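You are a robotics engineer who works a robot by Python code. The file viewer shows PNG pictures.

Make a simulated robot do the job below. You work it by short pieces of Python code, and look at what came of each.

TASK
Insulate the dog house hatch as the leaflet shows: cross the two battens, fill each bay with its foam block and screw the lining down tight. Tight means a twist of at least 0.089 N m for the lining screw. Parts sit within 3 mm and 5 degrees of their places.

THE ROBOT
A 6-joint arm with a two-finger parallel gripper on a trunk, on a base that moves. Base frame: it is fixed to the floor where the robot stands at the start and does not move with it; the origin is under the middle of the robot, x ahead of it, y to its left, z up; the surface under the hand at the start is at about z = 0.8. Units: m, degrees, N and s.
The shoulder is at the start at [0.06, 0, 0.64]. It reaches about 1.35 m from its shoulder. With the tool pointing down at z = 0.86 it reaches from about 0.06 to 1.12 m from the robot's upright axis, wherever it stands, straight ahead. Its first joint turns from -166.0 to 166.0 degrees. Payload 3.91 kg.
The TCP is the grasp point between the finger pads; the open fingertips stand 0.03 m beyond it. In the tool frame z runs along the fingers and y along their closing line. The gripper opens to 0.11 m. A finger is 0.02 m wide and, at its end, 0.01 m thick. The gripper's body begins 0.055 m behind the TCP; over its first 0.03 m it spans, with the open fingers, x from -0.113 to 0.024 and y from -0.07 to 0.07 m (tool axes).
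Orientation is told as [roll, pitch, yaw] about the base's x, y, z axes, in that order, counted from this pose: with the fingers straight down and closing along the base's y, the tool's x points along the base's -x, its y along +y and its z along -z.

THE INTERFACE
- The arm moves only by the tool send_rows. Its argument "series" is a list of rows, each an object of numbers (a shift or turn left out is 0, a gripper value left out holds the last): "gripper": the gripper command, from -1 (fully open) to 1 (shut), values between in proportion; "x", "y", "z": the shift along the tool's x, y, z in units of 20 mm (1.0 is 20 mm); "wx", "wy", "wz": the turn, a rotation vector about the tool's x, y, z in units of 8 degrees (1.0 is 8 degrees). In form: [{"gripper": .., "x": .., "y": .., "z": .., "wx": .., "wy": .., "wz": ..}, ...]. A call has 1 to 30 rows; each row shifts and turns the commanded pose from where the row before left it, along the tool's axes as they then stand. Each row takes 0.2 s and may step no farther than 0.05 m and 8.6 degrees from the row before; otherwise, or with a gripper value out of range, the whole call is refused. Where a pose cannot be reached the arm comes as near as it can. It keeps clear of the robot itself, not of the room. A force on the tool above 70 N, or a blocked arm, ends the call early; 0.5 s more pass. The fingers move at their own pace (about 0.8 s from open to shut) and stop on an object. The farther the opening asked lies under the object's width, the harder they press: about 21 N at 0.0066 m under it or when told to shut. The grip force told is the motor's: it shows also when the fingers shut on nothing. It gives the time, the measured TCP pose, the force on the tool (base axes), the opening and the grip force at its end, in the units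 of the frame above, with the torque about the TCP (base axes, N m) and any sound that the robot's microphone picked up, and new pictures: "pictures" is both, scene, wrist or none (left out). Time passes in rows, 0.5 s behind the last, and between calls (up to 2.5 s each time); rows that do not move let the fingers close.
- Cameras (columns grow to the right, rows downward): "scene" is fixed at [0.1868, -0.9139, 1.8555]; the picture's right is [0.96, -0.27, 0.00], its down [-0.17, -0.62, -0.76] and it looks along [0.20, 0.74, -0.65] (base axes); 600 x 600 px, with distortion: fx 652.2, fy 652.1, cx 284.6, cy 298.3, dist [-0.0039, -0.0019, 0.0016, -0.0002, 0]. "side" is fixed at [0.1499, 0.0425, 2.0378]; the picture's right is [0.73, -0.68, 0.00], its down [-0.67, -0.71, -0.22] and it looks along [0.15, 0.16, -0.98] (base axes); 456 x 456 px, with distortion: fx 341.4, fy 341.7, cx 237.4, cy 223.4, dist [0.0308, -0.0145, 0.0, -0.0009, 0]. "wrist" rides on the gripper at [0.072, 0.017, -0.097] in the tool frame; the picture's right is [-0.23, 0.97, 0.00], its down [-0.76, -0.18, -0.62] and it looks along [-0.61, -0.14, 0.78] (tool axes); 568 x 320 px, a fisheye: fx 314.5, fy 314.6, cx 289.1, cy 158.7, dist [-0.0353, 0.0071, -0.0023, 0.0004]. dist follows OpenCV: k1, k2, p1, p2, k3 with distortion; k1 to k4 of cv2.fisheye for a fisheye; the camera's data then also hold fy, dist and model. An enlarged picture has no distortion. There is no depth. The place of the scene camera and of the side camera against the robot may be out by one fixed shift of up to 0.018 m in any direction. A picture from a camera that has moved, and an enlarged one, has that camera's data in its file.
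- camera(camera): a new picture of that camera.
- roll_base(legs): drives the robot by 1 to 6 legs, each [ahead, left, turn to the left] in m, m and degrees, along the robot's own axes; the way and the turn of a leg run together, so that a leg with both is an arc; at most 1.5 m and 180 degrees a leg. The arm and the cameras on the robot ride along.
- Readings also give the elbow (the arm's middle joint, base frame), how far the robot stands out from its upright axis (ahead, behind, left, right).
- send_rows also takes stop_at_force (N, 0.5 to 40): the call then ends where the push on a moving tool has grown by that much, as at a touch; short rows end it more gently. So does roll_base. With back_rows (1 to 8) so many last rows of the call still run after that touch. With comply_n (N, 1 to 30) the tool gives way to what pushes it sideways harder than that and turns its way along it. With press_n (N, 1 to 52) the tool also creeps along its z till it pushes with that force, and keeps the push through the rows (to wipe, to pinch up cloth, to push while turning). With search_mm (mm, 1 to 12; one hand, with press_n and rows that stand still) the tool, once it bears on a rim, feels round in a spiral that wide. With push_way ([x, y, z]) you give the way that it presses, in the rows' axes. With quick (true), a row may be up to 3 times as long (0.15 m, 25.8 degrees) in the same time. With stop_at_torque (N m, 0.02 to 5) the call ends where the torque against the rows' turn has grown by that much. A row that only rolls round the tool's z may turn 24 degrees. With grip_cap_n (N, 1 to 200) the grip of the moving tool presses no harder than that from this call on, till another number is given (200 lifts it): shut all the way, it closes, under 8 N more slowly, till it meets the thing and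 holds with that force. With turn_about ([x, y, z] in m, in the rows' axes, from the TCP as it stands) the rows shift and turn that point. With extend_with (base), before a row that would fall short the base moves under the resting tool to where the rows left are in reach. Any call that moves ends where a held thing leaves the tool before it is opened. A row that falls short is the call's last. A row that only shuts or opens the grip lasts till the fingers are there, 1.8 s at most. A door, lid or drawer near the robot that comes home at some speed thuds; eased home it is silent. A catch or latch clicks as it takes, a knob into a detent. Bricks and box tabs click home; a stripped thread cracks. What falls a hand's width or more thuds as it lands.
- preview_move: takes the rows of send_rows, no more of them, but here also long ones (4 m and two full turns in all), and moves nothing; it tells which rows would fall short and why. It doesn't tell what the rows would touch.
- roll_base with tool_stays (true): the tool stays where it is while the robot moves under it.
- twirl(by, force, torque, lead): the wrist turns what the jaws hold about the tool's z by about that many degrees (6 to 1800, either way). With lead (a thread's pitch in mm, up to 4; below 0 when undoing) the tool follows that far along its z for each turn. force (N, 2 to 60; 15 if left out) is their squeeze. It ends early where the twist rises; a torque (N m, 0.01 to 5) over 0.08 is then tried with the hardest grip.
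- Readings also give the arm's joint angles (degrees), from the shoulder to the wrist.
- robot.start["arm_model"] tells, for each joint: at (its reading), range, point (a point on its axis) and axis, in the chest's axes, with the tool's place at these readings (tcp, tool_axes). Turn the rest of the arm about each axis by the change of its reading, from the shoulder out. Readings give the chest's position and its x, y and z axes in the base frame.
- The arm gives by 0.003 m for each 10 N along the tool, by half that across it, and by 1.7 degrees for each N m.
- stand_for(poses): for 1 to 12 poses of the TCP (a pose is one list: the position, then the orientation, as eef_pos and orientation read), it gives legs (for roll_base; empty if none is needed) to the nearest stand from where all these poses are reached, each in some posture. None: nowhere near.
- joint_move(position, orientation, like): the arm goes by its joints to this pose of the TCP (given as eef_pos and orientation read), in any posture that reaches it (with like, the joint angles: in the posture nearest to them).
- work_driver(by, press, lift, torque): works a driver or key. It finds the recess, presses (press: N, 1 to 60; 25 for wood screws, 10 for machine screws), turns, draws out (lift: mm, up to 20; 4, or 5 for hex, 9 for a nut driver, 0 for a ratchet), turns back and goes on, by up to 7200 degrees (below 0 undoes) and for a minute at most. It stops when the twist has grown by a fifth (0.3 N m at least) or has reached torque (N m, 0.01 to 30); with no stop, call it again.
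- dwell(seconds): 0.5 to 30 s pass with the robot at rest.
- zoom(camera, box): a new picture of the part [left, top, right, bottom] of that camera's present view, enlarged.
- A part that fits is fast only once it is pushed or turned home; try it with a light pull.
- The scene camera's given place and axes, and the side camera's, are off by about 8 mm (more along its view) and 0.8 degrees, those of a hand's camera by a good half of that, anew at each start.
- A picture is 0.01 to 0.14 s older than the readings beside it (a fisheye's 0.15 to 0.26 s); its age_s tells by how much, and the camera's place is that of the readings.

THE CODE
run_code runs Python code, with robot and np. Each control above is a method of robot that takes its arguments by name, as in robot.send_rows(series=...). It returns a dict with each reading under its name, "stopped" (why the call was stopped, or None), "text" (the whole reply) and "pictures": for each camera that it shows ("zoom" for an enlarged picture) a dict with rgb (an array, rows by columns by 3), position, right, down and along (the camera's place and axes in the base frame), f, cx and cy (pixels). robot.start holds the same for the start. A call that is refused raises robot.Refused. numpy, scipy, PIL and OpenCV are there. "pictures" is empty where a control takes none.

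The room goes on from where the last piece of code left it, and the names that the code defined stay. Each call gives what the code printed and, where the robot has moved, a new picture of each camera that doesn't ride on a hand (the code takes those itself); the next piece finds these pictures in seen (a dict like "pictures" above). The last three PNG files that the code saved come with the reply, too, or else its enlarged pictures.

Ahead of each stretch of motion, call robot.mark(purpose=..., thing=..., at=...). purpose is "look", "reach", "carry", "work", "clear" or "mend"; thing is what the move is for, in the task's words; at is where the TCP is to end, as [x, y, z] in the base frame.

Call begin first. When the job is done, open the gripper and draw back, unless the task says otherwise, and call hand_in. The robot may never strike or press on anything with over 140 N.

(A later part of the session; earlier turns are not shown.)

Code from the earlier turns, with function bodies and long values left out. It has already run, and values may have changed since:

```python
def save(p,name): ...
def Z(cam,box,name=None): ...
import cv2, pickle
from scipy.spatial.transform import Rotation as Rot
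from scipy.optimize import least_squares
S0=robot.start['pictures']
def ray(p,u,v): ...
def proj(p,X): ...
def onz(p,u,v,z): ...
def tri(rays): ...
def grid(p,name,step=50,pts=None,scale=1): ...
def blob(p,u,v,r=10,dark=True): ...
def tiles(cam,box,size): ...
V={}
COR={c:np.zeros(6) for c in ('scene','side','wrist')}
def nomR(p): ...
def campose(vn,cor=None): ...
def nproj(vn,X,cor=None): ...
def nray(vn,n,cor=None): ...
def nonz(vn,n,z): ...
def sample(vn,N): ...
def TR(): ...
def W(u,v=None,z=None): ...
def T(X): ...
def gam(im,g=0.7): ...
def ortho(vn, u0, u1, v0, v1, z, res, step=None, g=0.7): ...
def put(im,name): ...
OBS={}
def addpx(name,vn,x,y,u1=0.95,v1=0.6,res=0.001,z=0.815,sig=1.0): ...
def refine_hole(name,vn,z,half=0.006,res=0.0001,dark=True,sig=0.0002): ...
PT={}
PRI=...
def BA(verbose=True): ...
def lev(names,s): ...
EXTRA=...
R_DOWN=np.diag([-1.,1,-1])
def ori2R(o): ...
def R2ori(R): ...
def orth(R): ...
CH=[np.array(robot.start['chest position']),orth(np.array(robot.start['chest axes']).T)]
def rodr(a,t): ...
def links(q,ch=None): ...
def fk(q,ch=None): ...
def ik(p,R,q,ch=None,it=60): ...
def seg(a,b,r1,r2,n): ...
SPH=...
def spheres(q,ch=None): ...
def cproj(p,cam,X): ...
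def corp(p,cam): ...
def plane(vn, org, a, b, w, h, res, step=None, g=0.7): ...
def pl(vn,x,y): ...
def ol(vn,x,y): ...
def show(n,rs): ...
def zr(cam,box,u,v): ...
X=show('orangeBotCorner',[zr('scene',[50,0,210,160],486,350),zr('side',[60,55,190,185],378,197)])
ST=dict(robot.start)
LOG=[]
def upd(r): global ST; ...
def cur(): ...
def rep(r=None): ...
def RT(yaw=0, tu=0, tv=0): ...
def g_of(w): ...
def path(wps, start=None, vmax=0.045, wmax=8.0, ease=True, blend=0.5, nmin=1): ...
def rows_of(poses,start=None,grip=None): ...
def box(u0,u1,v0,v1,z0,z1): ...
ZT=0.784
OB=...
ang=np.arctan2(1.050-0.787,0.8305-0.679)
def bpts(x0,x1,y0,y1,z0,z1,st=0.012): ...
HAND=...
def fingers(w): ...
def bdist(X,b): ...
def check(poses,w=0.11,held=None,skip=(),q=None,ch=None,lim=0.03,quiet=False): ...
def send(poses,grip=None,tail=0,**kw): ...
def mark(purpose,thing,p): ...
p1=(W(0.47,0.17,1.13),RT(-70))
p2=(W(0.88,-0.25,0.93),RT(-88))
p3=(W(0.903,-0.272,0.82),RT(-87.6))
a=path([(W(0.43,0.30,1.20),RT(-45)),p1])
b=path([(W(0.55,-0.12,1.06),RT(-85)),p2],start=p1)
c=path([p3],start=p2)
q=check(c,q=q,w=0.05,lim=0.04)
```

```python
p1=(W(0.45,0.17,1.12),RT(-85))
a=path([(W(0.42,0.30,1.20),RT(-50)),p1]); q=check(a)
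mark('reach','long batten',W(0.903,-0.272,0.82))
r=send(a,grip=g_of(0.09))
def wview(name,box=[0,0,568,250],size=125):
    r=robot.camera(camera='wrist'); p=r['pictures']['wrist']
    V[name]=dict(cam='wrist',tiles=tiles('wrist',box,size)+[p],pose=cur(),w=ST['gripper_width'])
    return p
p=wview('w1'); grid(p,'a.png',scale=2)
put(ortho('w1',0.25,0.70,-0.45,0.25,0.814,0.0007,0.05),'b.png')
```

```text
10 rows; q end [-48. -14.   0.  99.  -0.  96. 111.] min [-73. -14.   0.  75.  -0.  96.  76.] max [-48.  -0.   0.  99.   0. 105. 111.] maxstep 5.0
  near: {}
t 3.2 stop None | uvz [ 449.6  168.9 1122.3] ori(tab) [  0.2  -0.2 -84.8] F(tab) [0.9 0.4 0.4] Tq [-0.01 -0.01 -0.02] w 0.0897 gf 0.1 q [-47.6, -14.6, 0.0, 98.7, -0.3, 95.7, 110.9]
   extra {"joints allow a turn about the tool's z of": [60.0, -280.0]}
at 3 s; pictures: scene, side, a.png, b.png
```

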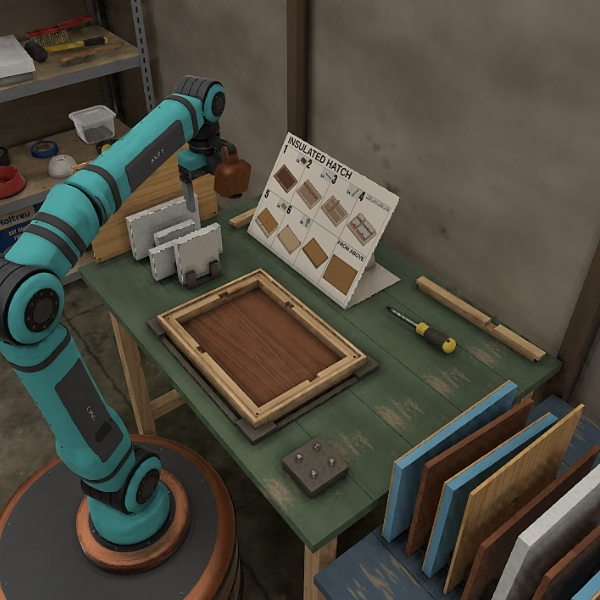

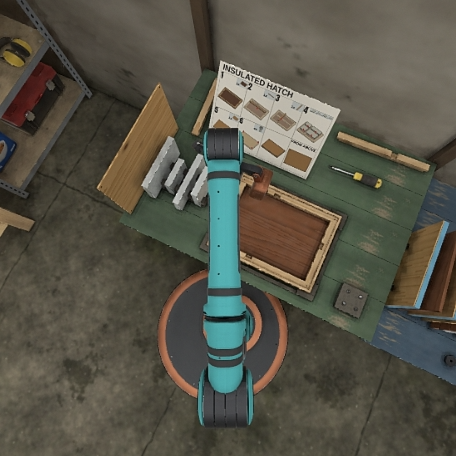

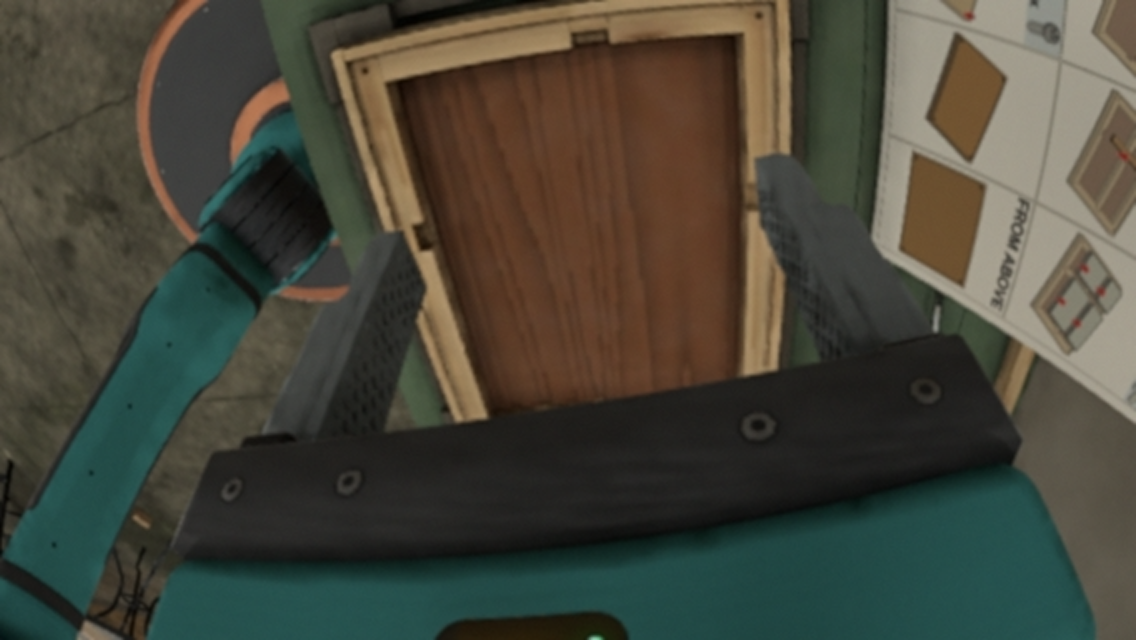

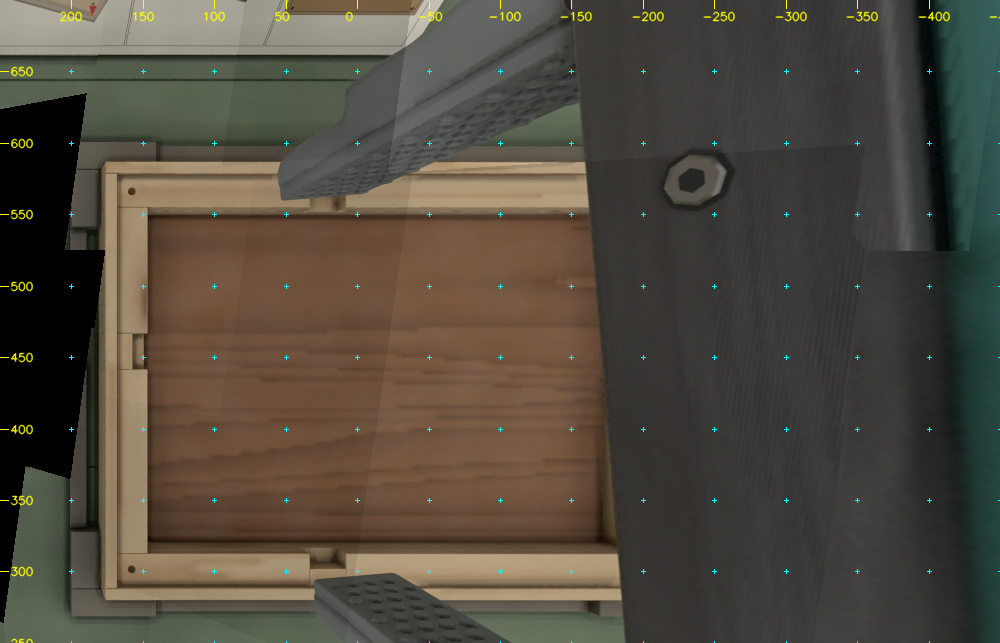

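```python
def fview(name,cam,box,size=None):
    size=size or (100 if cam=='scene' else 76)
    V[name]=dict(cam=cam,tiles=tiles(cam,box,size),pose=cur(),w=ST['gripper_width'])
def around(cam,X,half):
    uv=cproj(S0[cam],cam,np.atleast_2d(X)); n=600 if cam=='scene' else 456; s=100 if cam=='scene' else 76
    lo=uv.min(0)-half; hi=uv.max(0)+half; c=(lo+hi)/2; h=np.maximum((hi-lo)/2,s/2); c=np.clip(c,h,n-h)
    return [int(c[0]-h[0]),int(c[1]-h[1]),int(c[0]-h[0])+int(np.ceil(2*h[0])),int(c[1]-h[1])+int(np.ceil(2*h[1]))]
fview('scene1','scene',[160,110,260,230]); fview('side1','side',[90,75,290,235])
V['scene1']['tiles']+=tiles('scene',[60,160,230,290],100)
Z('scene',[160,110,275,225],'a.png'); Z('side',[90,75,230,225],'b.png'); Z('scene',[60,150,230,300],'c.png')
def auto_hole(name,vn,**k):
    OBS[name][vn]=(nproj(vn,PT[name]),1); return refine_hole(name,vn,PT[name][2],**k)
def man(name,vn,u,v,z):
    OBS.setdefault(name,{})[vn]=(nproj(vn,W(u,v,z)),1); return refine_hole(name,vn,z)
print(man('hFL','w1',0.5665,0.158,0.814),man('hNL','w1',0.3015,0.158,0.814))
s=BA()
```

```text
(np.float64(-0.1459523809523809), np.float64(0.14342857142857143), np.float64(5.170882945826411)) (np.float64(-0.2816651075771752), np.float64(-0.26445275958840075), np.float64(5.217457375622516))
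scene [-3.5  0.8 11.4] [-0.2  -0.22  0.52] sd [5.8 4.3 8. ] [0.09 0.2  0.18]
side [-10.5  -5.2   9.4] [ 0.17 -0.13  0.24] sd [3.7 3.9 5.8] [0.17 0.18 0.25]
wrist [-1.5 -2.4 -5.1] [ 0.36 -0.14 -0.01] sd [1.5 2.6 3.3] [0.1  0.17 0.2 ]
hFL [563.9 163.8 820.9] sd [2.  1.6 4.7] {'side0': 1.0, 'scene0': 0.7, 'w0': 0.5, 'w1': 0.3}
hFR [ 563.3 -197.2  821.1] sd [3.  2.9 4.7] {'side0': 1.0, 'scene0': 1.0}
hNL [302.7 164.2 821. ] sd [0.7 0.7 4.7] {'side0': 0.5, 'scene0': 0.2, 'w0': 0.8, 'w1': 0.5}
hNR [ 302.1 -196.6  821. ] sd [2.2 2.6 4.7] {'side0': 0.5, 'scene0': 0.5, 'w0': 0.1}
s1 [ 343.8 -334.4  827.9] sd [2.9 3.4 4.7] {'side0': 0.5, 'scene0': 0.3, 'w0': 0.3}
s2 [ 343.9 -377.7  827.8] sd [3.1 3.7 4.7] {'side0': 1.2, 'scene0': 0.7, 'w0': 0.7}
s3 [ 300.5 -334.2  827.9] sd [2.8 3.4 4.7] {'side0': 0.5, 'scene0': 0.4, 'w0': 0.5}
s4 [ 300.5 -377.6  827.8] sd [3.  3.7 4.7] {'side0': 0.6, 'scene0': 0.7, 'w0': 0.2}
lfL [671.2 373.7 795.3] sd [2.5 2.3 4.9] {'side0': 0.5, 'scene0': 0.5, 'w0': 0.5}
lfR [670.7 -45.5 795.1] sd [3.1 2.7 4.9] {'side0': 0.8, 'scene0': 0.8, 'w0': 0.3}
A1 [513.9 291.3 927.1] sd [1.6 1.5 4.5] {'side0': 0.5, 'scene0': 0.7, 'w0': 0.2}
A2 [513.7 269.8 927.2] sd [1.6 1.5 4.5] {'side0': 0.2, 'scene0': 0.1, 'w0': 0.2}
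A3 [403.4 291.3 927.2] sd [1.1 1.1 4.5] {'side0': 0.6, 'scene0': 1.0, 'w0': 0.6}
A4 [403.3 269.8 927.4] sd [1.1 1.1 4.5] {'side0': 0.3, 'scene0': 0.7, 'w0': 0.5}
B1 [558.7 346.9 887.9] sd [1.9 1.8 4.6] {'side0': 0.4, 'scene0': 0.3, 'w0': 0.2}
B2 [558.6 324.9 887.9] sd [1.9 1.7 4.6] {'side0': 0.6, 'scene0': 0.4, 'w0': 0.2}
B3 [358.  346.8 887.9] sd [0.9 1.  4.6] {'side0': 0.4, 'scene0': 0.3, 'w0': 0.2}
B4 [357.8 325.  888.1] sd [0.9 1.  4.6] {'side0': 0.2, 'scene0': 0.6, 'w0': 0.4}
C1 [513.9 401.6 887.8] sd [1.7 1.7 4.6] {'side0': 0.3, 'scene0': 0.5, 'w0': 0.3}
C2 [514.  379.5 887.8] sd [1.7 1.7 4.6] {'side0': 0.5, 'scene0': 0.8, 'w0': 0.2}
C3 [403.8 401.7 887.8] sd [1.2 1.3 4.6] {'side0': 0.5, 'scene0': 0.1, 'w0': 0.4}
C4 [403.7 379.7 887.9] sd [1.2 1.3 4.6] {'side0': 0.6, 'scene0': 0.1, 'w0': 0.4}
D1 [557.9 456.  929.4] sd [2.1 2.1 4.7] {'side0': 0.0, 'w0': 0.0}
D2 [557.8 434.3 929.4] sd [2.1 2.  4.7] {'side0': 0.1, 'w0': 0.1}
lb1 [896.1 -85.7 814.5] sd [4.4 3.6 4.9] {'side0': 0.1, 'scene0': 0.2}
lb2 [ 911.  -442.2  814.6] sd [5.5 4.8 4.9] {'side0': 0.1, 'scene0': 0.2}
drv [ 763.4 -291.6  823.1] sd [4.6 4.  5.2] {'side0': 2.2, 'scene0': 3.2}
drvtip [ 755.7 -101.6  797.3] sd [3.8 3.2 5.2] {'side0': 0.5, 'scene0': 0.5}
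linFB [638.4 487.7 814.8] sd [2.5 3.1 5.2] {'side0': 0.0, 'scene0': 0.0}
at 3 s; pictures: a.png, b.png, c.png
```

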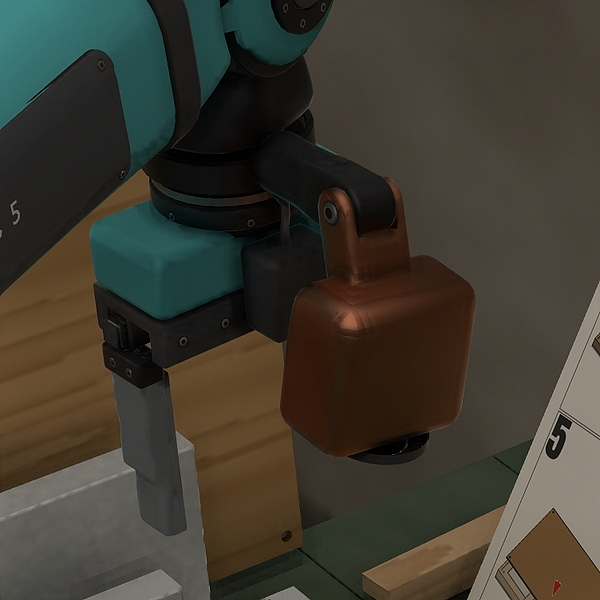

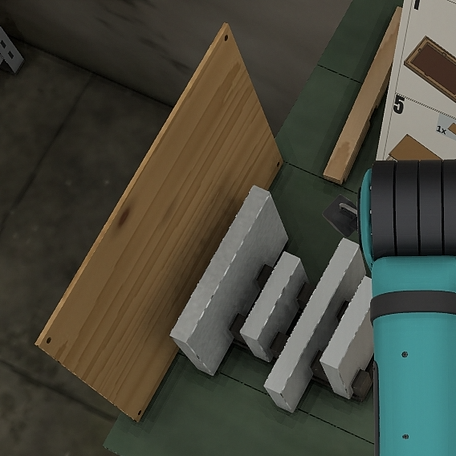

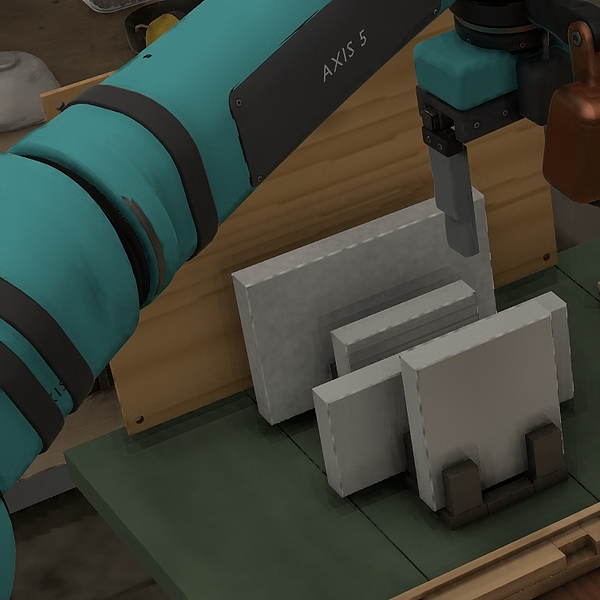

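```python
p1b=(W(0.58,-0.15,1.03),RT(-88))
a=path([(W(0.49,0.0,1.07),RT(-87)),p1b]); q=check(a)
r=send(a,grip=g_of(0.07))
p=wview('w2'); grid(p,'a.png',scale=2)
put(ortho('w2',0.25,0.95,-0.5,0.0,0.821,0.0007,0.05),'b.png')
fview('scene2','scene',around('scene',[cur()[0]+[0,0,0.13],cur()[0]-[0,0,0.03]+W(0,-0.1,0)],35)); fview('side2','side',around('side',[cur()[0]+[0,0,0.13],cur()[0]+W(0,-0.1,0.1)],35))
```

```text
10 rows; q end [ -8.  -5.   0. 100.  -0.  85.  74.] min [-45. -16.   0. 100.  -0.  85.  74.] max [ -8.  -5.   0. 104.  -0.  95. 108.] maxstep 5.0
  near: {}
t 5.8 stop None | uvz [ 577.9 -150.1 1028.6] ori(tab) [ -0.3   0.1 -88.3] F(tab) [ 0.2 -0.3  0.1] Tq [ 0.01 -0.01  0.  ] w 0.0699 gf 0.1 q [-7.7, -5.7, 0.0, 100.4, 0.0, 85.6, 74.4]
   extra {"joints allow a turn about the tool's z of": [90.0, -240.0]}
at 6 s; pictures: scene, side, a.png, b.png
```

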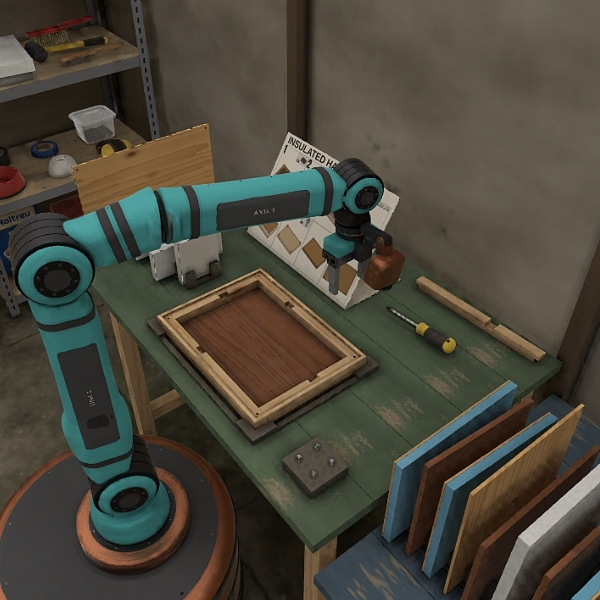

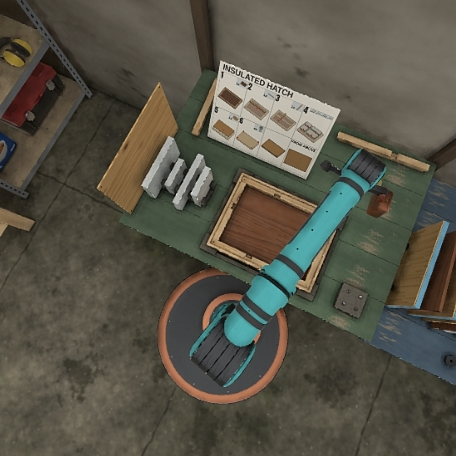

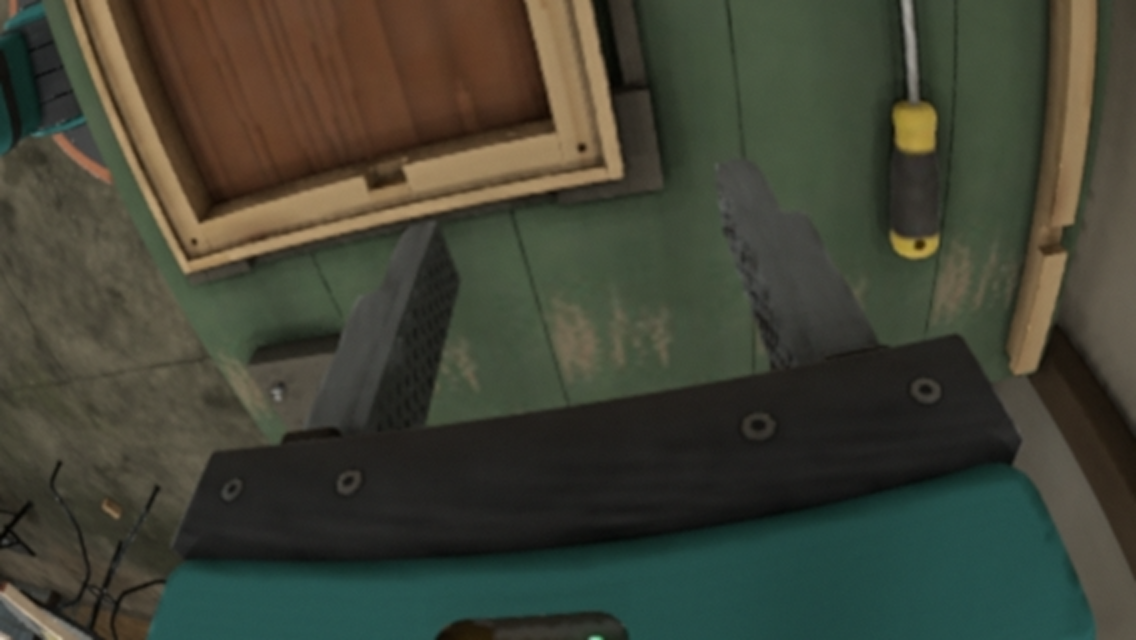

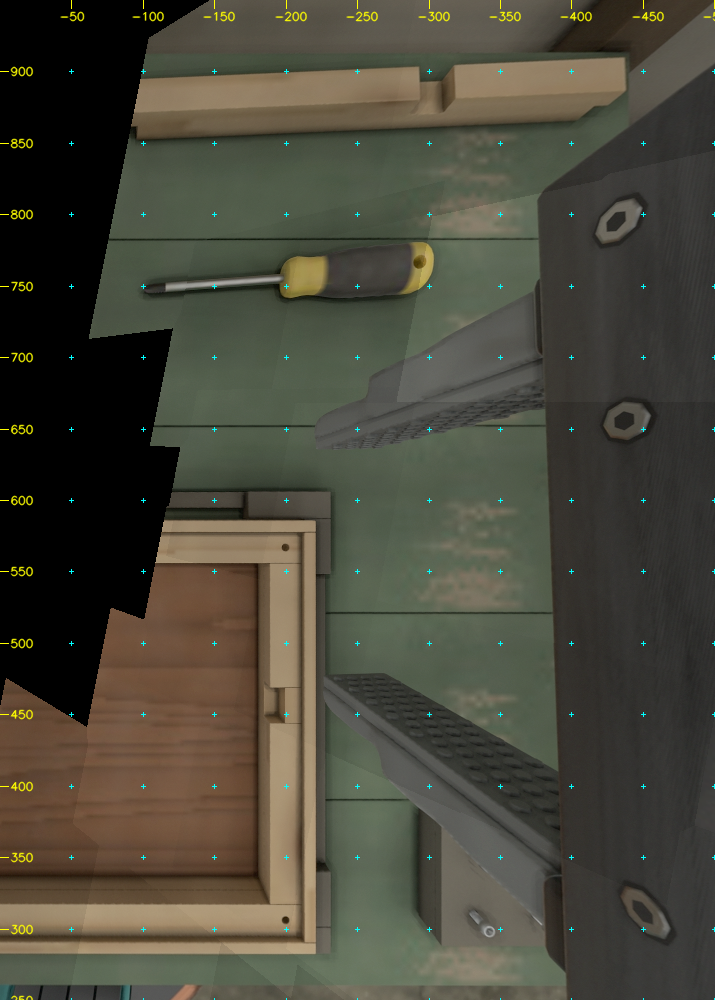

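```python
print(man('hFR','w2',0.567,-0.1995,0.821),man('hNR','w2',0.3065,-0.1995,0.821))
V['scene0']['pose']=V['side0']['pose']=V['w0']['pose']=(np.array(robot.start['eef_pos']),ori2R(robot.start['orientation']))
for k in ('scene0','side0','w0'): V[k]['w']=0.1099
for k in V: V[k]['pid']=k[-1]
def crop(vn,X,half=0.02,npx=300,g=0.7,marks=None):
    C,R=campose(vn); n=nproj(vn,X); d=((X-C)@R)[2]; h=half/d
    xs=np.linspace(-h,h,npx+1)[:-1]; N=np.stack(np.meshgrid(n[0]+xs,n[1]+xs),-1)
    im=gam(sample(vn,N),g); cv2.drawMarker(im,(npx//2,npx//2),(0,255,255),cv2.MARKER_CROSS,7,1)
    if marks is not None:
        for m in np.atleast_2d(marks):
            q=(nproj(vn,m)-n)/h*npx/2+npx/2; cv2.circle(im,(int(q[0]*16),int(q[1]*16)),24,(255,0,0),1,cv2.LINE_AA,4)
    cv2.putText(im,vn,(3,12),0,0.4,(255,255,0),1)
    return im,(n-h,2*h/npx)
def TP(vn,x): p,R=V[vn]['pose']; return np.asarray(x)@R.T+p
CR={}
def montage(items,name,cols=3,**k):
    ims=[]
    for i,(vn,X) in enumerate(items):
        im,inf=crop(vn,X,**k); ims.append(im); CR[name,i]=(vn,)+inf
    while len(ims)%cols: ims.append(np.zeros_like(ims[0]))
    CR[name]=(cols,ims[0].shape[0])
    put(np.vstack([np.hstack(ims[i:i+cols]) for i in range(0,len(ims),cols)]),name)
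def pick(name,x,y):
    cols,n=CR[name]; i=int(y//n)*cols+int(x//n); vn,o,s=CR[name,i]; return vn,o+s*np.array([x%n,y%n]),s
ob=np.array([-0.0904,-0.0144,-0.1197])
montage([(vn,TP(vn,ob)) for vn in ('scene0','scene1','scene2','side0','side1','side2')],'a.png')
montage([(vn,TP(vn,[0.01,s*V[vn]['w']/2,0.03])) for s in (1,-1) for vn in ('w0','w1','w2')],'b.png',half=0.02,npx=360,g=0.55)
montage([(vn,TP(vn,[-0.0,-V[vn]['w']/2,0.0])) for vn in ('scene0','scene1','scene2')],'c.png',half=0.06,npx=400,g=0.55)
```

```text
(np.float64(-0.10404016814572614), np.float64(-0.13556749182624941), np.float64(5.22111660976652)) (np.float64(0.05557673975214499), np.float64(0.23984747378455681), np.float64(5.168420034066863))
at 6 s; pictures: a.png, b.png, c.png
```

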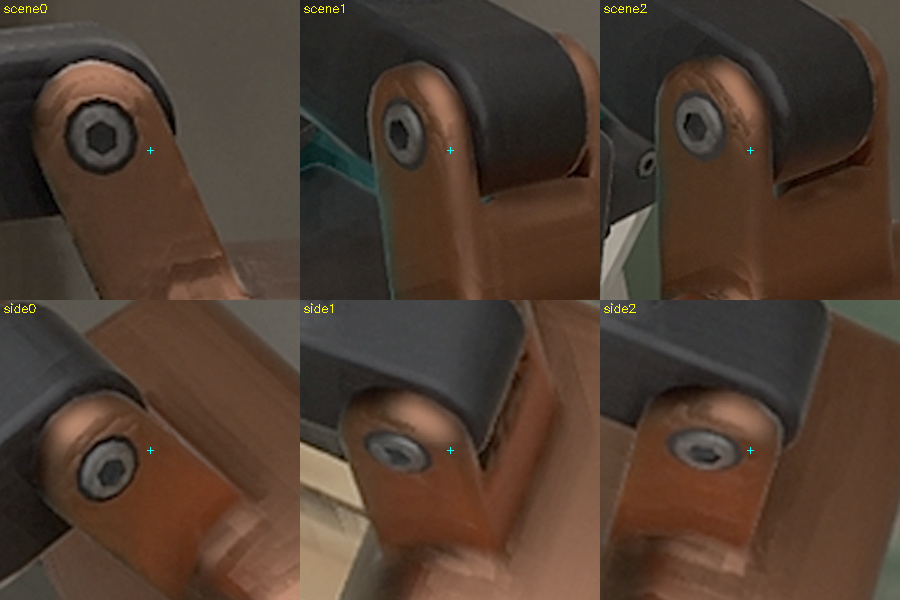

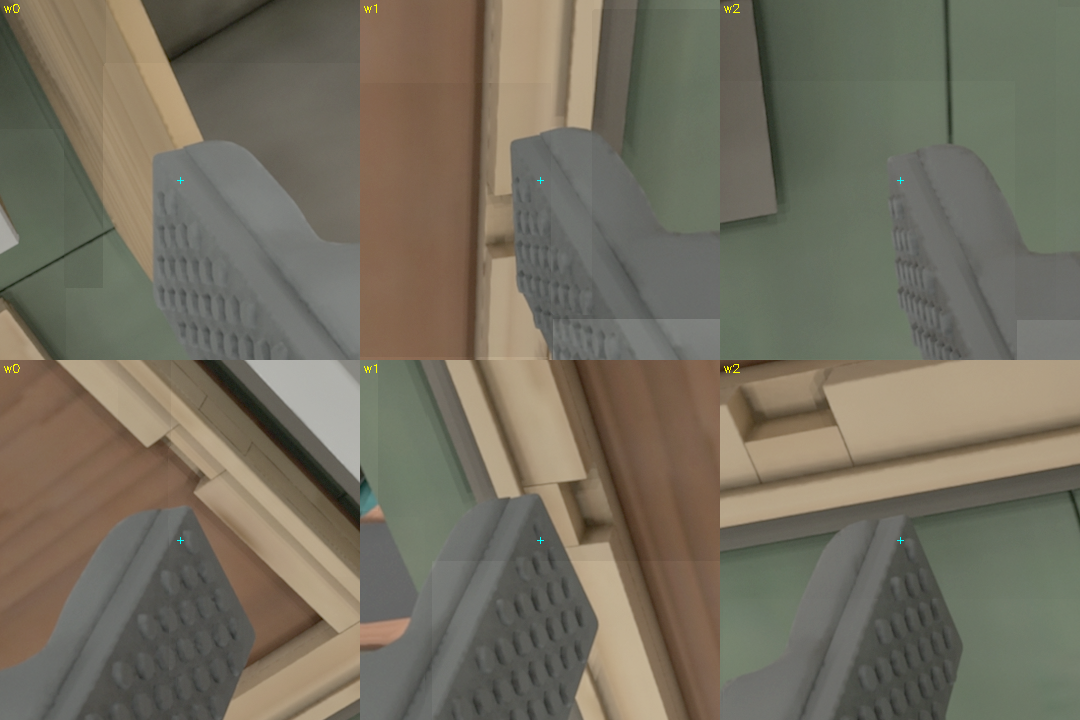

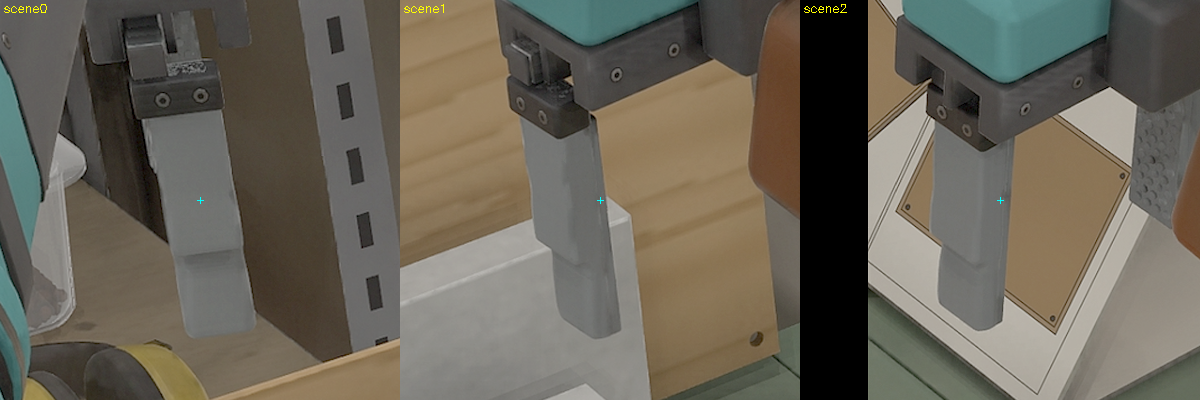

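```python
for vn in ('w0','w1','w2'):
    p,R=V[vn]['pose']; t=V[vn]['tiles'][0]
    print(vn,R.T@(t['position']-p)*1e3, Rot.from_matrix(R.T@nomR(t)).as_euler('xyz',degrees=True), len({tuple(t['position']) for t in V[vn]['tiles']}))
for r in [robot.start]+LOG:
    p,R=fk(r['joint angles'],[np.array(r['chest position']),orth(np.array(r['chest axes']).T)]); print((p-r['eef_pos'])*1e3,R2ori(R)-r['orientation'],r['chest position'],r['robot x, y, heading'],r['chest axes'][2])
print(ST['text'])
```

```text
w0 [ 71.6     17.0392 -97.1411] [-38.5628  -0.1408 103.0959] 1
w1 [ 72.4793  16.2483 -95.8975] [-38.4651  -0.0766 103.1159] 1
w2 [ 70.6413  17.0751 -97.1676] [-38.5105  -0.1092 102.8774] 1
[-0.0618 -2.7489  0.6087] [-0.0326 -0.1495 -0.027 ] [0.0621, 0.0008, 0.6375] [0.0014, 0.0008, -0.0] [0.0015, 0.002, 1.0]
[-2.4937 -2.053   1.2931] [ 0.1392  0.0682 -0.0318] [0.0604, 0.0008, 0.6399] [0.0014, 0.0008, -0.0] [0.0014, 0.0005, 1.0]
[-0.4984 -1.0458  2.6219] [0.002  0.0989 0.0985] [0.0623, 0.0012, 0.6403] [0.0014, 0.0008, -0.0] [0.0025, 0.0002, 1.0]
time: 5.8
eef_pos: [0.5927, 0.0721, 1.0286]
orientation: [-0.3, 0.1, -66.8]
ft_force: [0.3, -0.2, 0.1]
wrist_torque: [0.01, -0.01, 0.0]
gripper_width: 0.0699
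finger_force: 0.1
joint angles: [-7.7, -5.7, 0.0, 100.4, 0.0, 85.6, 74.4]
elbow: [0.0465, -0.0032, 1.2352]
joints allow a turn about the tool's z of: [90.0, -240.0]
robot x, y, heading: [0.0014, 0.0008, -0.0]
stands out: [0.67, 0.305, 0.305, 0.305]
chest position: [0.0623, 0.0012, 0.6403]
chest axes: [[1.0, 0.0, -0.0025], [0.0, 1.0, -0.0002], [0.0025, 0.0002, 1.0]]
at 6 s; pictures: none, as the robot has not moved
```

```python
TOBS={}
def tadd(name,img,x,y,sig=2):
    vn,n,s=pick(img,x,y); TOBS.setdefault(name,{})[vn]=(n,s*sig)
for xy in [(101,137),(403,134),(701,125),(108,468),(398,452),(701,448)]: tadd('ob','a.png',*xy,sig=2)
for xy in [(153,156),(511,143),(888,159)]: tadd('f+','b.png',*xy,sig=2)
for xy in [(190,506),(538,494),(908,515)]: tadd('f-','b.png',*xy,sig=2)
for xy in [(255,635),(597,625),(962,646)]: tadd('g-','b.png',*xy,sig=4)
for xy in [(616,75),(1025,109)]: tadd('rb1','c.png',*xy,sig=1)
for xy in [(674,50),(1077,83)]: tadd('rb2','c.png',*xy,sig=1)
pw=V['w2']['tiles'][-1]
def ncoord(p,u,v):
    o,d=ray(p,u,v); c=d@nomR(p); return c[:2]/c[2]
def ncrop(vn,n,h,npx=300,g=0.6):
    xs=np.linspace(-h,h,npx+1)[:-1]; N=np.stack(np.meshgrid(n[0]+xs,n[1]+xs),-1)
    return gam(sample(vn,N),g),(n-h,2*h/npx)
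ims=[]
for i,(u,v) in enumerate([(116,244),(174,241),(379,213),(462,195)]):
    im,inf=ncrop('w2',ncoord(pw,u,v),0.06); ims.append(im); CR['a.png',i]=('w2',)+inf
CR['a.png']=(4,300); put(np.hstack(ims),'a.png')
```

```text
at 6 s; pictures: a.png
```

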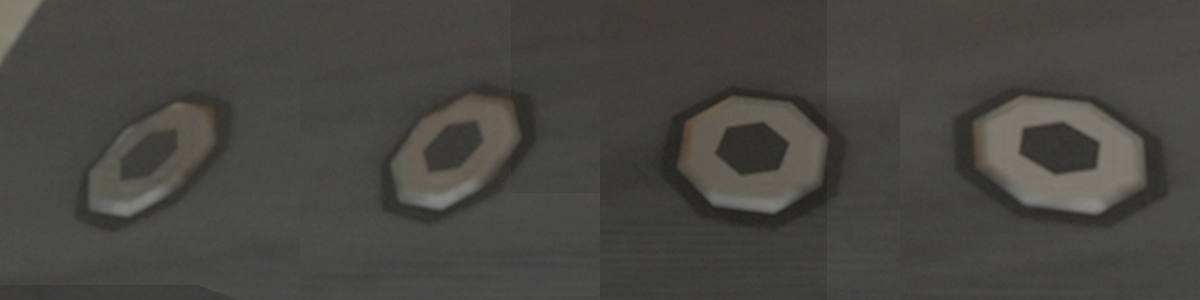

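```python
for nm,xy in zip(('b1-','b2-','b2+','b1+'),[(149,154),(453,147),(752,148),(1060,148)]): tadd(nm,'a.png',*xy,sig=2)
V['w2']['w']=0.07;V['w1']['w']=0.09;V['w0']['w']=0.11
HE0=(np.array([0.072,0.017,-0.097]),Rot.from_euler('xyz',[-38.5,-0.1,103.03],degrees=True).as_matrix())
def avgpose(L):
    return np.mean([a[0] for a in L],0),Rot.from_matrix(np.array([a[1] for a in L])).mean().as_matrix()
POS={}
def setpose(pid,eef,camp=None,extra=()):
    L=[eef]+list(extra)
    if camp is not None:
        R=nomR(camp)@HE0[1].T; L.append((np.array(camp['position'])-R@HE0[0],R))
    POS[pid]=dict(prior=avgpose(L),adj=np.zeros(6),n=len(L))
for k in '012': setpose(k,V['w'+k]['pose'],V['w'+k]['tiles'][0])
def tpose(pid,adj=None):
    a=POS[pid]['adj'] if adj is None else adj[pid]; p,R=POS[pid]['prior']
    return p+a[:3],Rot.from_rotvec(a[3:]).as_matrix()@R
FIX={c:(np.array(S0[c]['position'],float),nomR(S0[c])) for c in ('scene','side')}
def campose(vn,cor=None,adj=None):
    v=V[vn]; c=(cor or COR)[v['cam']]
    if v['cam']=='wrist':
        p,R=tpose(v['pid'],adj); C0=p+R@HE0[0]; R0=R@HE0[1]
    else: C0,R0=FIX[v['cam']]
    return C0+R0@c[:3],R0@Rot.from_rotvec(c[3:]).as_matrix()
def TP(vn,x): p,R=tpose(V[vn]['pid']); return np.asarray(x)@R.T+p
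HP=np.array([-0.085,-0.0144,-0.1197, 0.0095,0.03, 0.024,-0.063,0.055,0.03])
def tpt(name,vn,h):
    w=V[vn].get('w',0)
    return {'ob':h[:3],'f+':[h[3],w/2,h[4]],'f-':[h[3],-w/2,h[4]],'g-':[-h[3],-w/2,h[4]],'b1-':[h[5],-h[7],h[6]],'b1+':[h[5],h[7],h[6]],'b2-':[h[5],-h[8],h[6]],'b2+':[h[5],h[8],h[6]],'rb1':[-h[5],-h[7],h[6]],'rb2':[-h[5],-h[8],h[6]]}[name]
def BA(verbose=True,show=None):
    global HP
    names=[n for n in OBS if len(OBS[n])>1]
    for n in names:
        if n not in PT: PT[n]=tri([nray(vn,o[0]) for vn,o in OBS[n].items()])[0]
    used={vn for n in names for vn in OBS[n]}|{vn for n in TOBS for vn in TOBS[n]}
    pids=sorted({V[vn]['pid'] for n in names for vn in OBS[n] if V[vn]['cam']=='wrist'}|{V[vn]['pid'] for n in TOBS for vn in TOBS[n]})
    cams=list(COR); o1=18+len(HP); o2=o1+6*len(pids)
    x0=np.concatenate([COR[c] for c in cams]+[HP]+[POS[k]['adj'] for k in pids]+[PT[n] for n in names])
    def un(x): return {c:x[6*i:6*i+6] for i,c in enumerate(cams)},x[18:o1],{k:x[o1+6*i:o1+6*i+6] for i,k in enumerate(pids)},{n:x[o2+3*i:o2+3+3*i] for i,n in enumerate(names)}
    def f(x,det=None):
        cor,h,adj,pt=un(x); r=[cor[c]/PRI[c] for c in cams]
        r+=[adj[k]/np.r_[[0.0009]*3,[0.002]*3]*np.sqrt(POS[k]['n']) for k in pids]
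        r.append([(h[3]-0.0097)/0.0006,(h[4]-0.03)/0.0005])
        cp={vn:campose(vn,cor,adj) for vn in used if V[vn]['cam']!='wrist' or V[vn]['pid'] in adj}
        tp={k:tpose(k,adj) for k in pids}
        for n in names:
            for vn,(o,s) in OBS[n].items():
                C,R=cp[vn]; c=(pt[n]-C)@R; r.append((c[:2]/c[2]-o)/s)
                if det is not None: det.setdefault(n,{})[vn]=round(float(np.linalg.norm(r[-1])),1)
        for n in TOBS:
            for vn,(o,s) in TOBS[n].items():
                p,Rt=tp[V[vn]['pid']]; C,R=cp[vn]; c=(p+Rt@np.array(tpt(n,vn,h))-C)@R; r.append((c[:2]/c[2]-o)/s)
                if det is not None: det.setdefault(n,{})[vn]=round(float(np.linalg.norm(r[-1])),1)
        for e in EXTRA: r.append(np.atleast_1d(e(cor,pt)))
        return np.concatenate(r)
    s=least_squares(f,x0,x_scale=0.01,loss='soft_l1',f_scale=2,max_nfev=40)
    cor,HP,adj,pt=un(s.x); COR.update(cor); PT.update(pt)
    for k in pids: POS[k]['adj']=adj[k]
    cov=np.linalg.pinv(s.jac.T@s.jac); sd=np.sqrt(np.diag(cov)); det={}; f(s.x,det)
    if verbose:
        for i,c in enumerate(cams): print(c,np.round(cor[c][:3]*1e3,1),np.round(np.degrees(cor[c][3:]),2),'sd',np.round(sd[6*i:6*i+3]*1e3,1),np.round(np.degrees(sd[6*i+3:6*i+6]),2))
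        print('HP',np.round(HP*1e3,1))
        for k in pids: print('pose',k,np.round(T(adj[k][:3])*1e3,1),np.round(np.degrees(T(adj[k][3:])),2))
        for n in TOBS: print(n,det[n])
        for i,n in enumerate(names):
            if show is None or n in show: print(n,np.round(T(pt[n])*1e3,1),'sd',np.round(sd[o2+3*i:o2+3+3*i]*1e3,1),det[n])
    return s
OBS.pop('drv')
s=BA()
```

```text
scene [ 2.2 -6.9  2.2] [-0.26 -0.32  0.36] sd [2.1 1.6 2.4] [0.06 0.08 0.06]
side [-8.5 -9.3 -0.3] [ 0.12 -0.12  0.05] sd [1.6 1.5 1.6] [0.07 0.08 0.07]
wrist [ -0.8   2.7 -10.4] [ 0.33 -0.05 -0.06] sd [0.2 0.4 0.5] [0.1  0.07 0.05]
HP [ -84.9  -14.  -130.1    9.6   30.1   23.   -62.    45.6   25. ]
pose 0 [ 0.1 -0.5  0.6] [-0.09  0.03  0.06]
pose 1 [ 0.1 -0.1 -0.3] [ 0.11 -0.14  0.02]
pose 2 [-0.2  0.5 -0.3] [ 0.1   0.2  -0.07]
ob {'scene0': 0.6, 'scene1': 0.4, 'scene2': 0.8, 'side0': 0.9, 'side1': 0.7, 'side2': 0.8}
f+ {'w0': 0.5, 'w1': 0.6, 'w2': 1.4}
f- {'w0': 0.4, 'w1': 0.8, 'w2': 1.2}
g- {'w0': 1.0, 'w1': 1.1, 'w2': 1.3}
rb1 {'scene1': 0.6, 'scene2': 0.6}
rb2 {'scene1': 0.6, 'scene2': 1.1}
b1- {'w2': 0.3}
b2- {'w2': 0.6}
b2+ {'w2': 0.3}
b1+ {'w2': 0.5}
hFL [566.3 163.1 827.8] sd [0.6 0.6 0.9] {'side0': 0.9, 'scene0': 0.3, 'w0': 0.9, 'w1': 0.4}
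hFR [ 567.  -198.9  828.1] sd [0.7 0.8 0.9] {'side0': 0.8, 'scene0': 0.9, 'w2': 0.6}
hNL [304.6 162.8 827.8] sd [0.6 0.5 0.9] {'side0': 0.6, 'scene0': 0.8, 'w0': 0.9, 'w1': 0.1}
hNR [ 305.1 -199.2  827.8] sd [0.7 0.8 0.9] {'side0': 0.5, 'scene0': 0.6, 'w0': 0.2, 'w2': 0.8}
s1 [ 347.4 -337.1  834.9] sd [0.9 1.1 1.1] {'side0': 0.4, 'scene0': 0.2, 'w0': 0.3}
s2 [ 347.7 -380.7  834.9] sd [1.  1.2 1.1] {'side0': 1.2, 'scene0': 0.7, 'w0': 0.7}
s3 [ 304.  -337.1  835. ] sd [0.9 1.1 1.1] {'side0': 0.5, 'scene0': 0.4, 'w0': 0.5}
s4 [ 304.1 -380.6  834.9] sd [1.  1.2 1.1] {'side0': 0.6, 'scene0': 0.7, 'w0': 0.2}
lfL [673.2 373.8 802. ] sd [1.  1.  1.4] {'side0': 0.5, 'scene0': 0.5, 'w0': 0.4}
lfR [674.4 -46.4 801.8] sd [1.1 1.  1.3] {'side0': 0.8, 'scene0': 0.9, 'w0': 0.3}
A1 [515.9 290.9 934.1] sd [0.8 0.8 1. ] {'side0': 0.4, 'scene0': 0.7, 'w0': 0.2}
A2 [515.7 269.4 934.3] sd [0.8 0.8 1. ] {'side0': 0.2, 'scene0': 0.0, 'w0': 0.2}
A3 [405.1 290.6 934.3] sd [0.7 0.7 1. ] {'side0': 0.5, 'scene0': 0.9, 'w0': 0.6}
A4 [405.  269.1 934.4] sd [0.7 0.7 1. ] {'side0': 0.2, 'scene0': 0.7, 'w0': 0.5}
B1 [560.6 346.8 894.8] sd [0.8 0.8 1.1] {'side0': 0.4, 'scene0': 0.3, 'w0': 0.3}
B2 [560.6 324.8 894.8] sd [0.8 0.8 1.1] {'side0': 0.6, 'scene0': 0.5, 'w0': 0.1}
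B3 [359.3 346.1 894.8] sd [0.7 0.8 1.1] {'side0': 0.4, 'scene0': 0.4, 'w0': 0.2}
B4 [359.3 324.2 894.9] sd [0.7 0.8 1.1] {'side0': 0.2, 'scene0': 0.7, 'w0': 0.4}
C1 [515.5 401.4 894.7] sd [0.8 0.9 1.1] {'side0': 0.4, 'scene0': 0.5, 'w0': 0.3}
C2 [515.6 379.3 894.6] sd [0.8 0.8 1.1] {'side0': 0.5, 'scene0': 0.8, 'w0': 0.2}
C3 [405.1 401.3 894.7] sd [0.8 0.8 1.1] {'side0': 0.5, 'scene0': 0.1, 'w0': 0.3}
C4 [405.1 379.2 894.7] sd [0.8 0.8 1.1] {'side0': 0.5, 'scene0': 0.0, 'w0': 0.4}
D1 [559.5 456.1 936.1] sd [1.1 1.  1.9] {'side0': 0.0, 'w0': 0.0}
D2 [559.5 434.5 936.1] sd [1.1 0.9 1.9] {'side0': 0.1, 'w0': 0.1}
lb1 [900.4 -86.  821.5] sd [1.4 1.3 1.7] {'side0': 0.2, 'scene0': 0.2}
lb2 [ 916.9 -443.5  821.6] sd [1.7 1.4 1.6] {'side0': 0.4, 'scene0': 0.6}
drvtip [ 759.7 -102.4  804.3] sd [1.4 1.4 2.1] {'side0': 0.6, 'scene0': 0.7}
linFB [640.  488.  821.4] sd [1.1 2.  2.3] {'side0': 0.0, 'scene0': 0.0}
at 6 s; pictures: none, as the robot has not moved
```

```python
def dpose(a,b): return np.round(T(b[0]-a[0])*1e3,2),np.round(np.degrees(T(Rot.from_matrix(b[1]@a[1].T).as_rotvec())),2)
def comp(base,a,b): # apply the tool-frame step a->b to base
    return base[0]+base[1]@a[1].T@(b[0]-a[0]),base[1]@a[1].T@b[1]
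print(dpose(comp(tpose('0'),V['w0']['pose'],p1),tpose('1')),dpose(comp(tpose('1'),V['w1']['pose'],p1b),tpose('2')))
PSI=np.radians(21.59)
for n in ('hFL','hFR','hNL','hNR'): print(n,T(PT[n])*1e3)
ZT=0.798; ZR=0.828
OB={'table':box(0.222,0.945,-0.478,0.517,0.76,ZT),'wall':box(0.992,1.2,-2,2,0,2.5),'postR':box(0.95,1.0,-0.53,-0.445,0,2.5),'postL':box(0.95,1.0,0.50,0.60,0,2.5),
'frame':box(0.286,0.586,-0.219,0.182,ZT,0.835),'jig':box(0.266,0.609,-0.241,0.205,ZT,0.811),'screws':box(0.281,0.371,-0.405,-0.314,ZT,0.836),
'A':box(0.405,0.517,0.268,0.291,ZT,0.935),'B':box(0.359,0.562,0.324,0.347,ZT,0.895),'C':box(0.405,0.517,0.378,0.401,ZT,0.895),'D':box(0.359,0.562,0.433,0.456,ZT,0.937),'rack':box(0.41,0.512,0.252,0.512,ZT,0.849),
'lining':box(0.268,0.652,0.487,0.503,ZT,1.093),'panels':box(0.3,0.75,-1.2,-0.503,0.5,0.99),'leafbase':box(0.674,0.87,-0.047,0.374,ZT,0.803),'driver':box(0.745,0.785,-0.31,-0.10,ZT,0.834)}
OB['leaflet']=(np.array([0.7505,0.163,0.931]),Rot.from_euler('y',-ang).as_matrix(),np.array([0.152,0.211,0.003]))
HAND={'body':np.r_[bpts(-0.024,0.024,-0.07,0.07,-0.105,-0.055),bpts(-0.048,0,-0.025,0.025,-0.105,-0.058)],'orange':np.r_[bpts(-0.122,-0.08,-0.04,0.04,-0.115,-0.048),bpts(-0.1,0,-0.015,0.015,-0.14,-0.115)],'cam':bpts(0.06,0.105,-0.005,0.04,-0.14,-0.088)}
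put(np.vstack([ortho(vn,0.85,0.94,-0.46,-0.06,0.822,0.0004,0.02) for vn in ('side0','scene0','w2')]),'c.png')
put(np.hstack([ortho(vn,0.43,0.49,v-0.03,v+0.03,ZR,0.0002,0.01) for vn,v in (('w1',0.16),('side0',0.16),('w2',-0.195),('side0',-0.195))]),'b.png')
```

```text
(array([-1.17, -0.13,  0.17]), array([ 0.07, -0.39,  0.15])) (array([-1.9 , -0.66, -0.34]), array([ 0.06,  0.67, -0.27]))
hFL [566.5619 162.212  827.8016]
hFR [ 566.6995 -199.7473  828.052 ]
hNL [304.8255 162.29   827.7754]
hNR [ 304.7977 -199.6692  827.8437]
at 6 s; pictures: c.png, b.png
```

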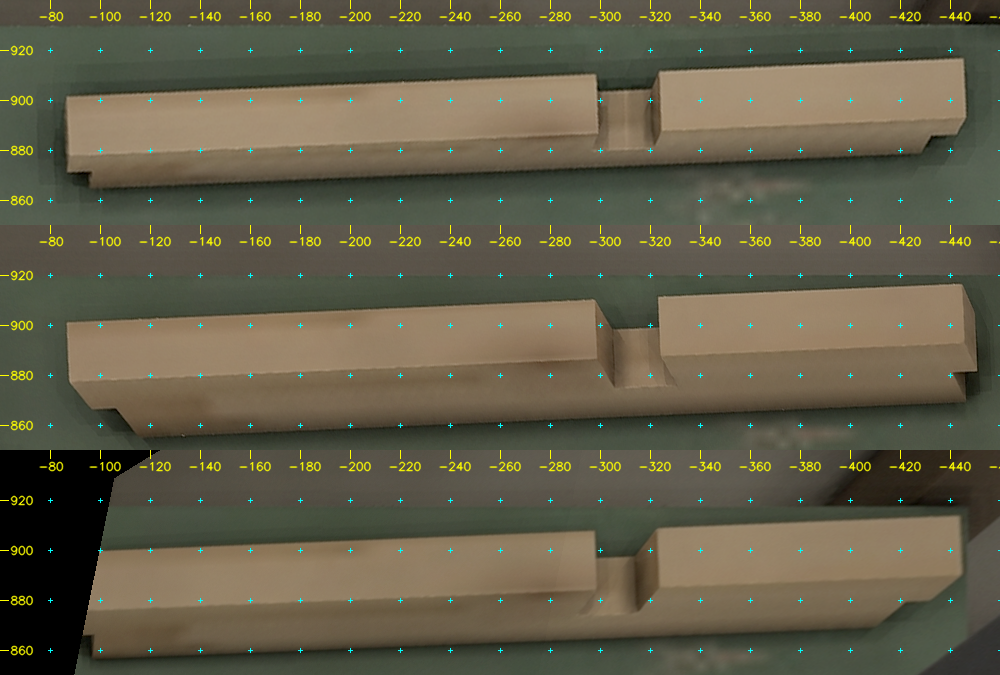

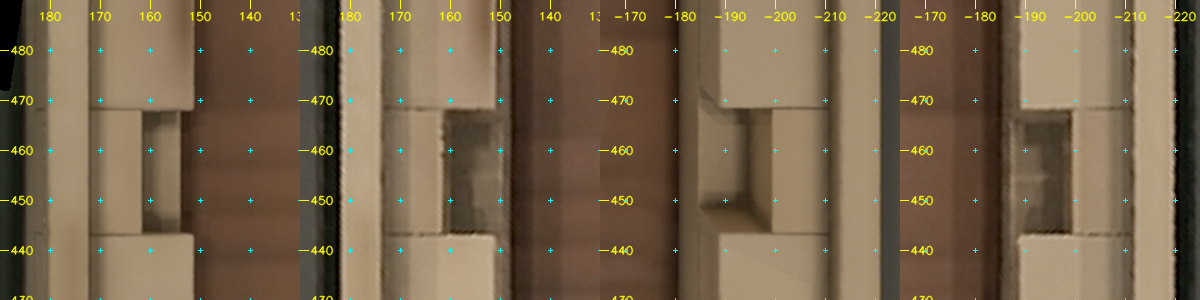

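```python
EST=tpose('2')
def rd(): return np.array(ST['eef_pos'],float),ori2R(ST['orientation'])
def cur(): return EST
NP=[2]
def send(poses,grip=None,tail=0,**kw):
    global EST
    rows=rows_of(poses,grip=grip)+[{'x':0.0}]*tail
    n=int(np.ceil(len(rows)/30)); k=int(np.ceil(len(rows)/n))
    for i in range(0,len(rows),k):
        r=upd(robot.send_rows(series=rows[i:i+k],**kw))
        if r['stopped']: break
    EST=rd(); rep(r); return r
def newpose(wrist=None):
    global EST
    NP[0]+=1; pid=str(NP[0]); setpose(pid,rd(),wrist); EST=tpose(pid); return pid
def wview(box=None,size=125):
    p=robot.camera(camera='wrist')['pictures']['wrist']; pid=newpose(p)
    V['w'+pid]=dict(cam='wrist',tiles=(tiles('wrist',box,size) if box else [])+[p],pid=pid,w=ST['gripper_width'])
    return 'w'+pid
def fview(cam,X,half=10,size=None):
    pid=str(NP[0]); name=cam+pid; size=size or (100 if cam=='scene' else 76)
    t=tiles(cam,around(cam,X,half),size)
    if name in V: V[name]['tiles']+=t
    else: V[name]=dict(cam=cam,tiles=t,pid=pid,w=ST['gripper_width'])
    return name
h=(W(0.8973,-0.2663,0.872),RT(-87.55))
a=path([(W(0.80,-0.262,0.99),RT(-87.55)),(W(0.8973,-0.2663,0.93),RT(-87.55)),h]); q=check(a,w=0.06)
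mark('reach','long batten',W(0.8973,-0.2663,0.833))
r=send(a,grip=g_of(0.05))
vn=wview([120,0,450,220],125); grid(V[vn]['tiles'][-1],'a.png',scale=2)
put(ortho(vn,0.85,0.94,-0.38,-0.18,0.822,0.0002,0.02),'b.png')
```

```text
11 rows; q end [-5. 29.  0. 72. -0. 79. 71.] min [-7. -4.  0. 68. -0. 79. 70.] max [-4. 29.  0. 99. -0. 85. 74.] maxstep 5.0
  near: {'body-wall': (24, 9), 'L1-table': (20, 10)}
t 8.5 stop None | uvz [ 899.2 -264.   874.3] ori(tab) [  0.3   -0.2  -87.19] F(tab) [ 0.4  0.1 -0.8] Tq [-0.01  0.03  0.01] w 0.0501 gf 0.0 q [-5.6, 28.6, 0.0, 71.8, -0.1, 78.9, 71.2]
   extra {"joints allow a turn about the tool's z of": [100.0, -240.0]}
at 9 s; pictures: scene, side, a.png, b.png
```

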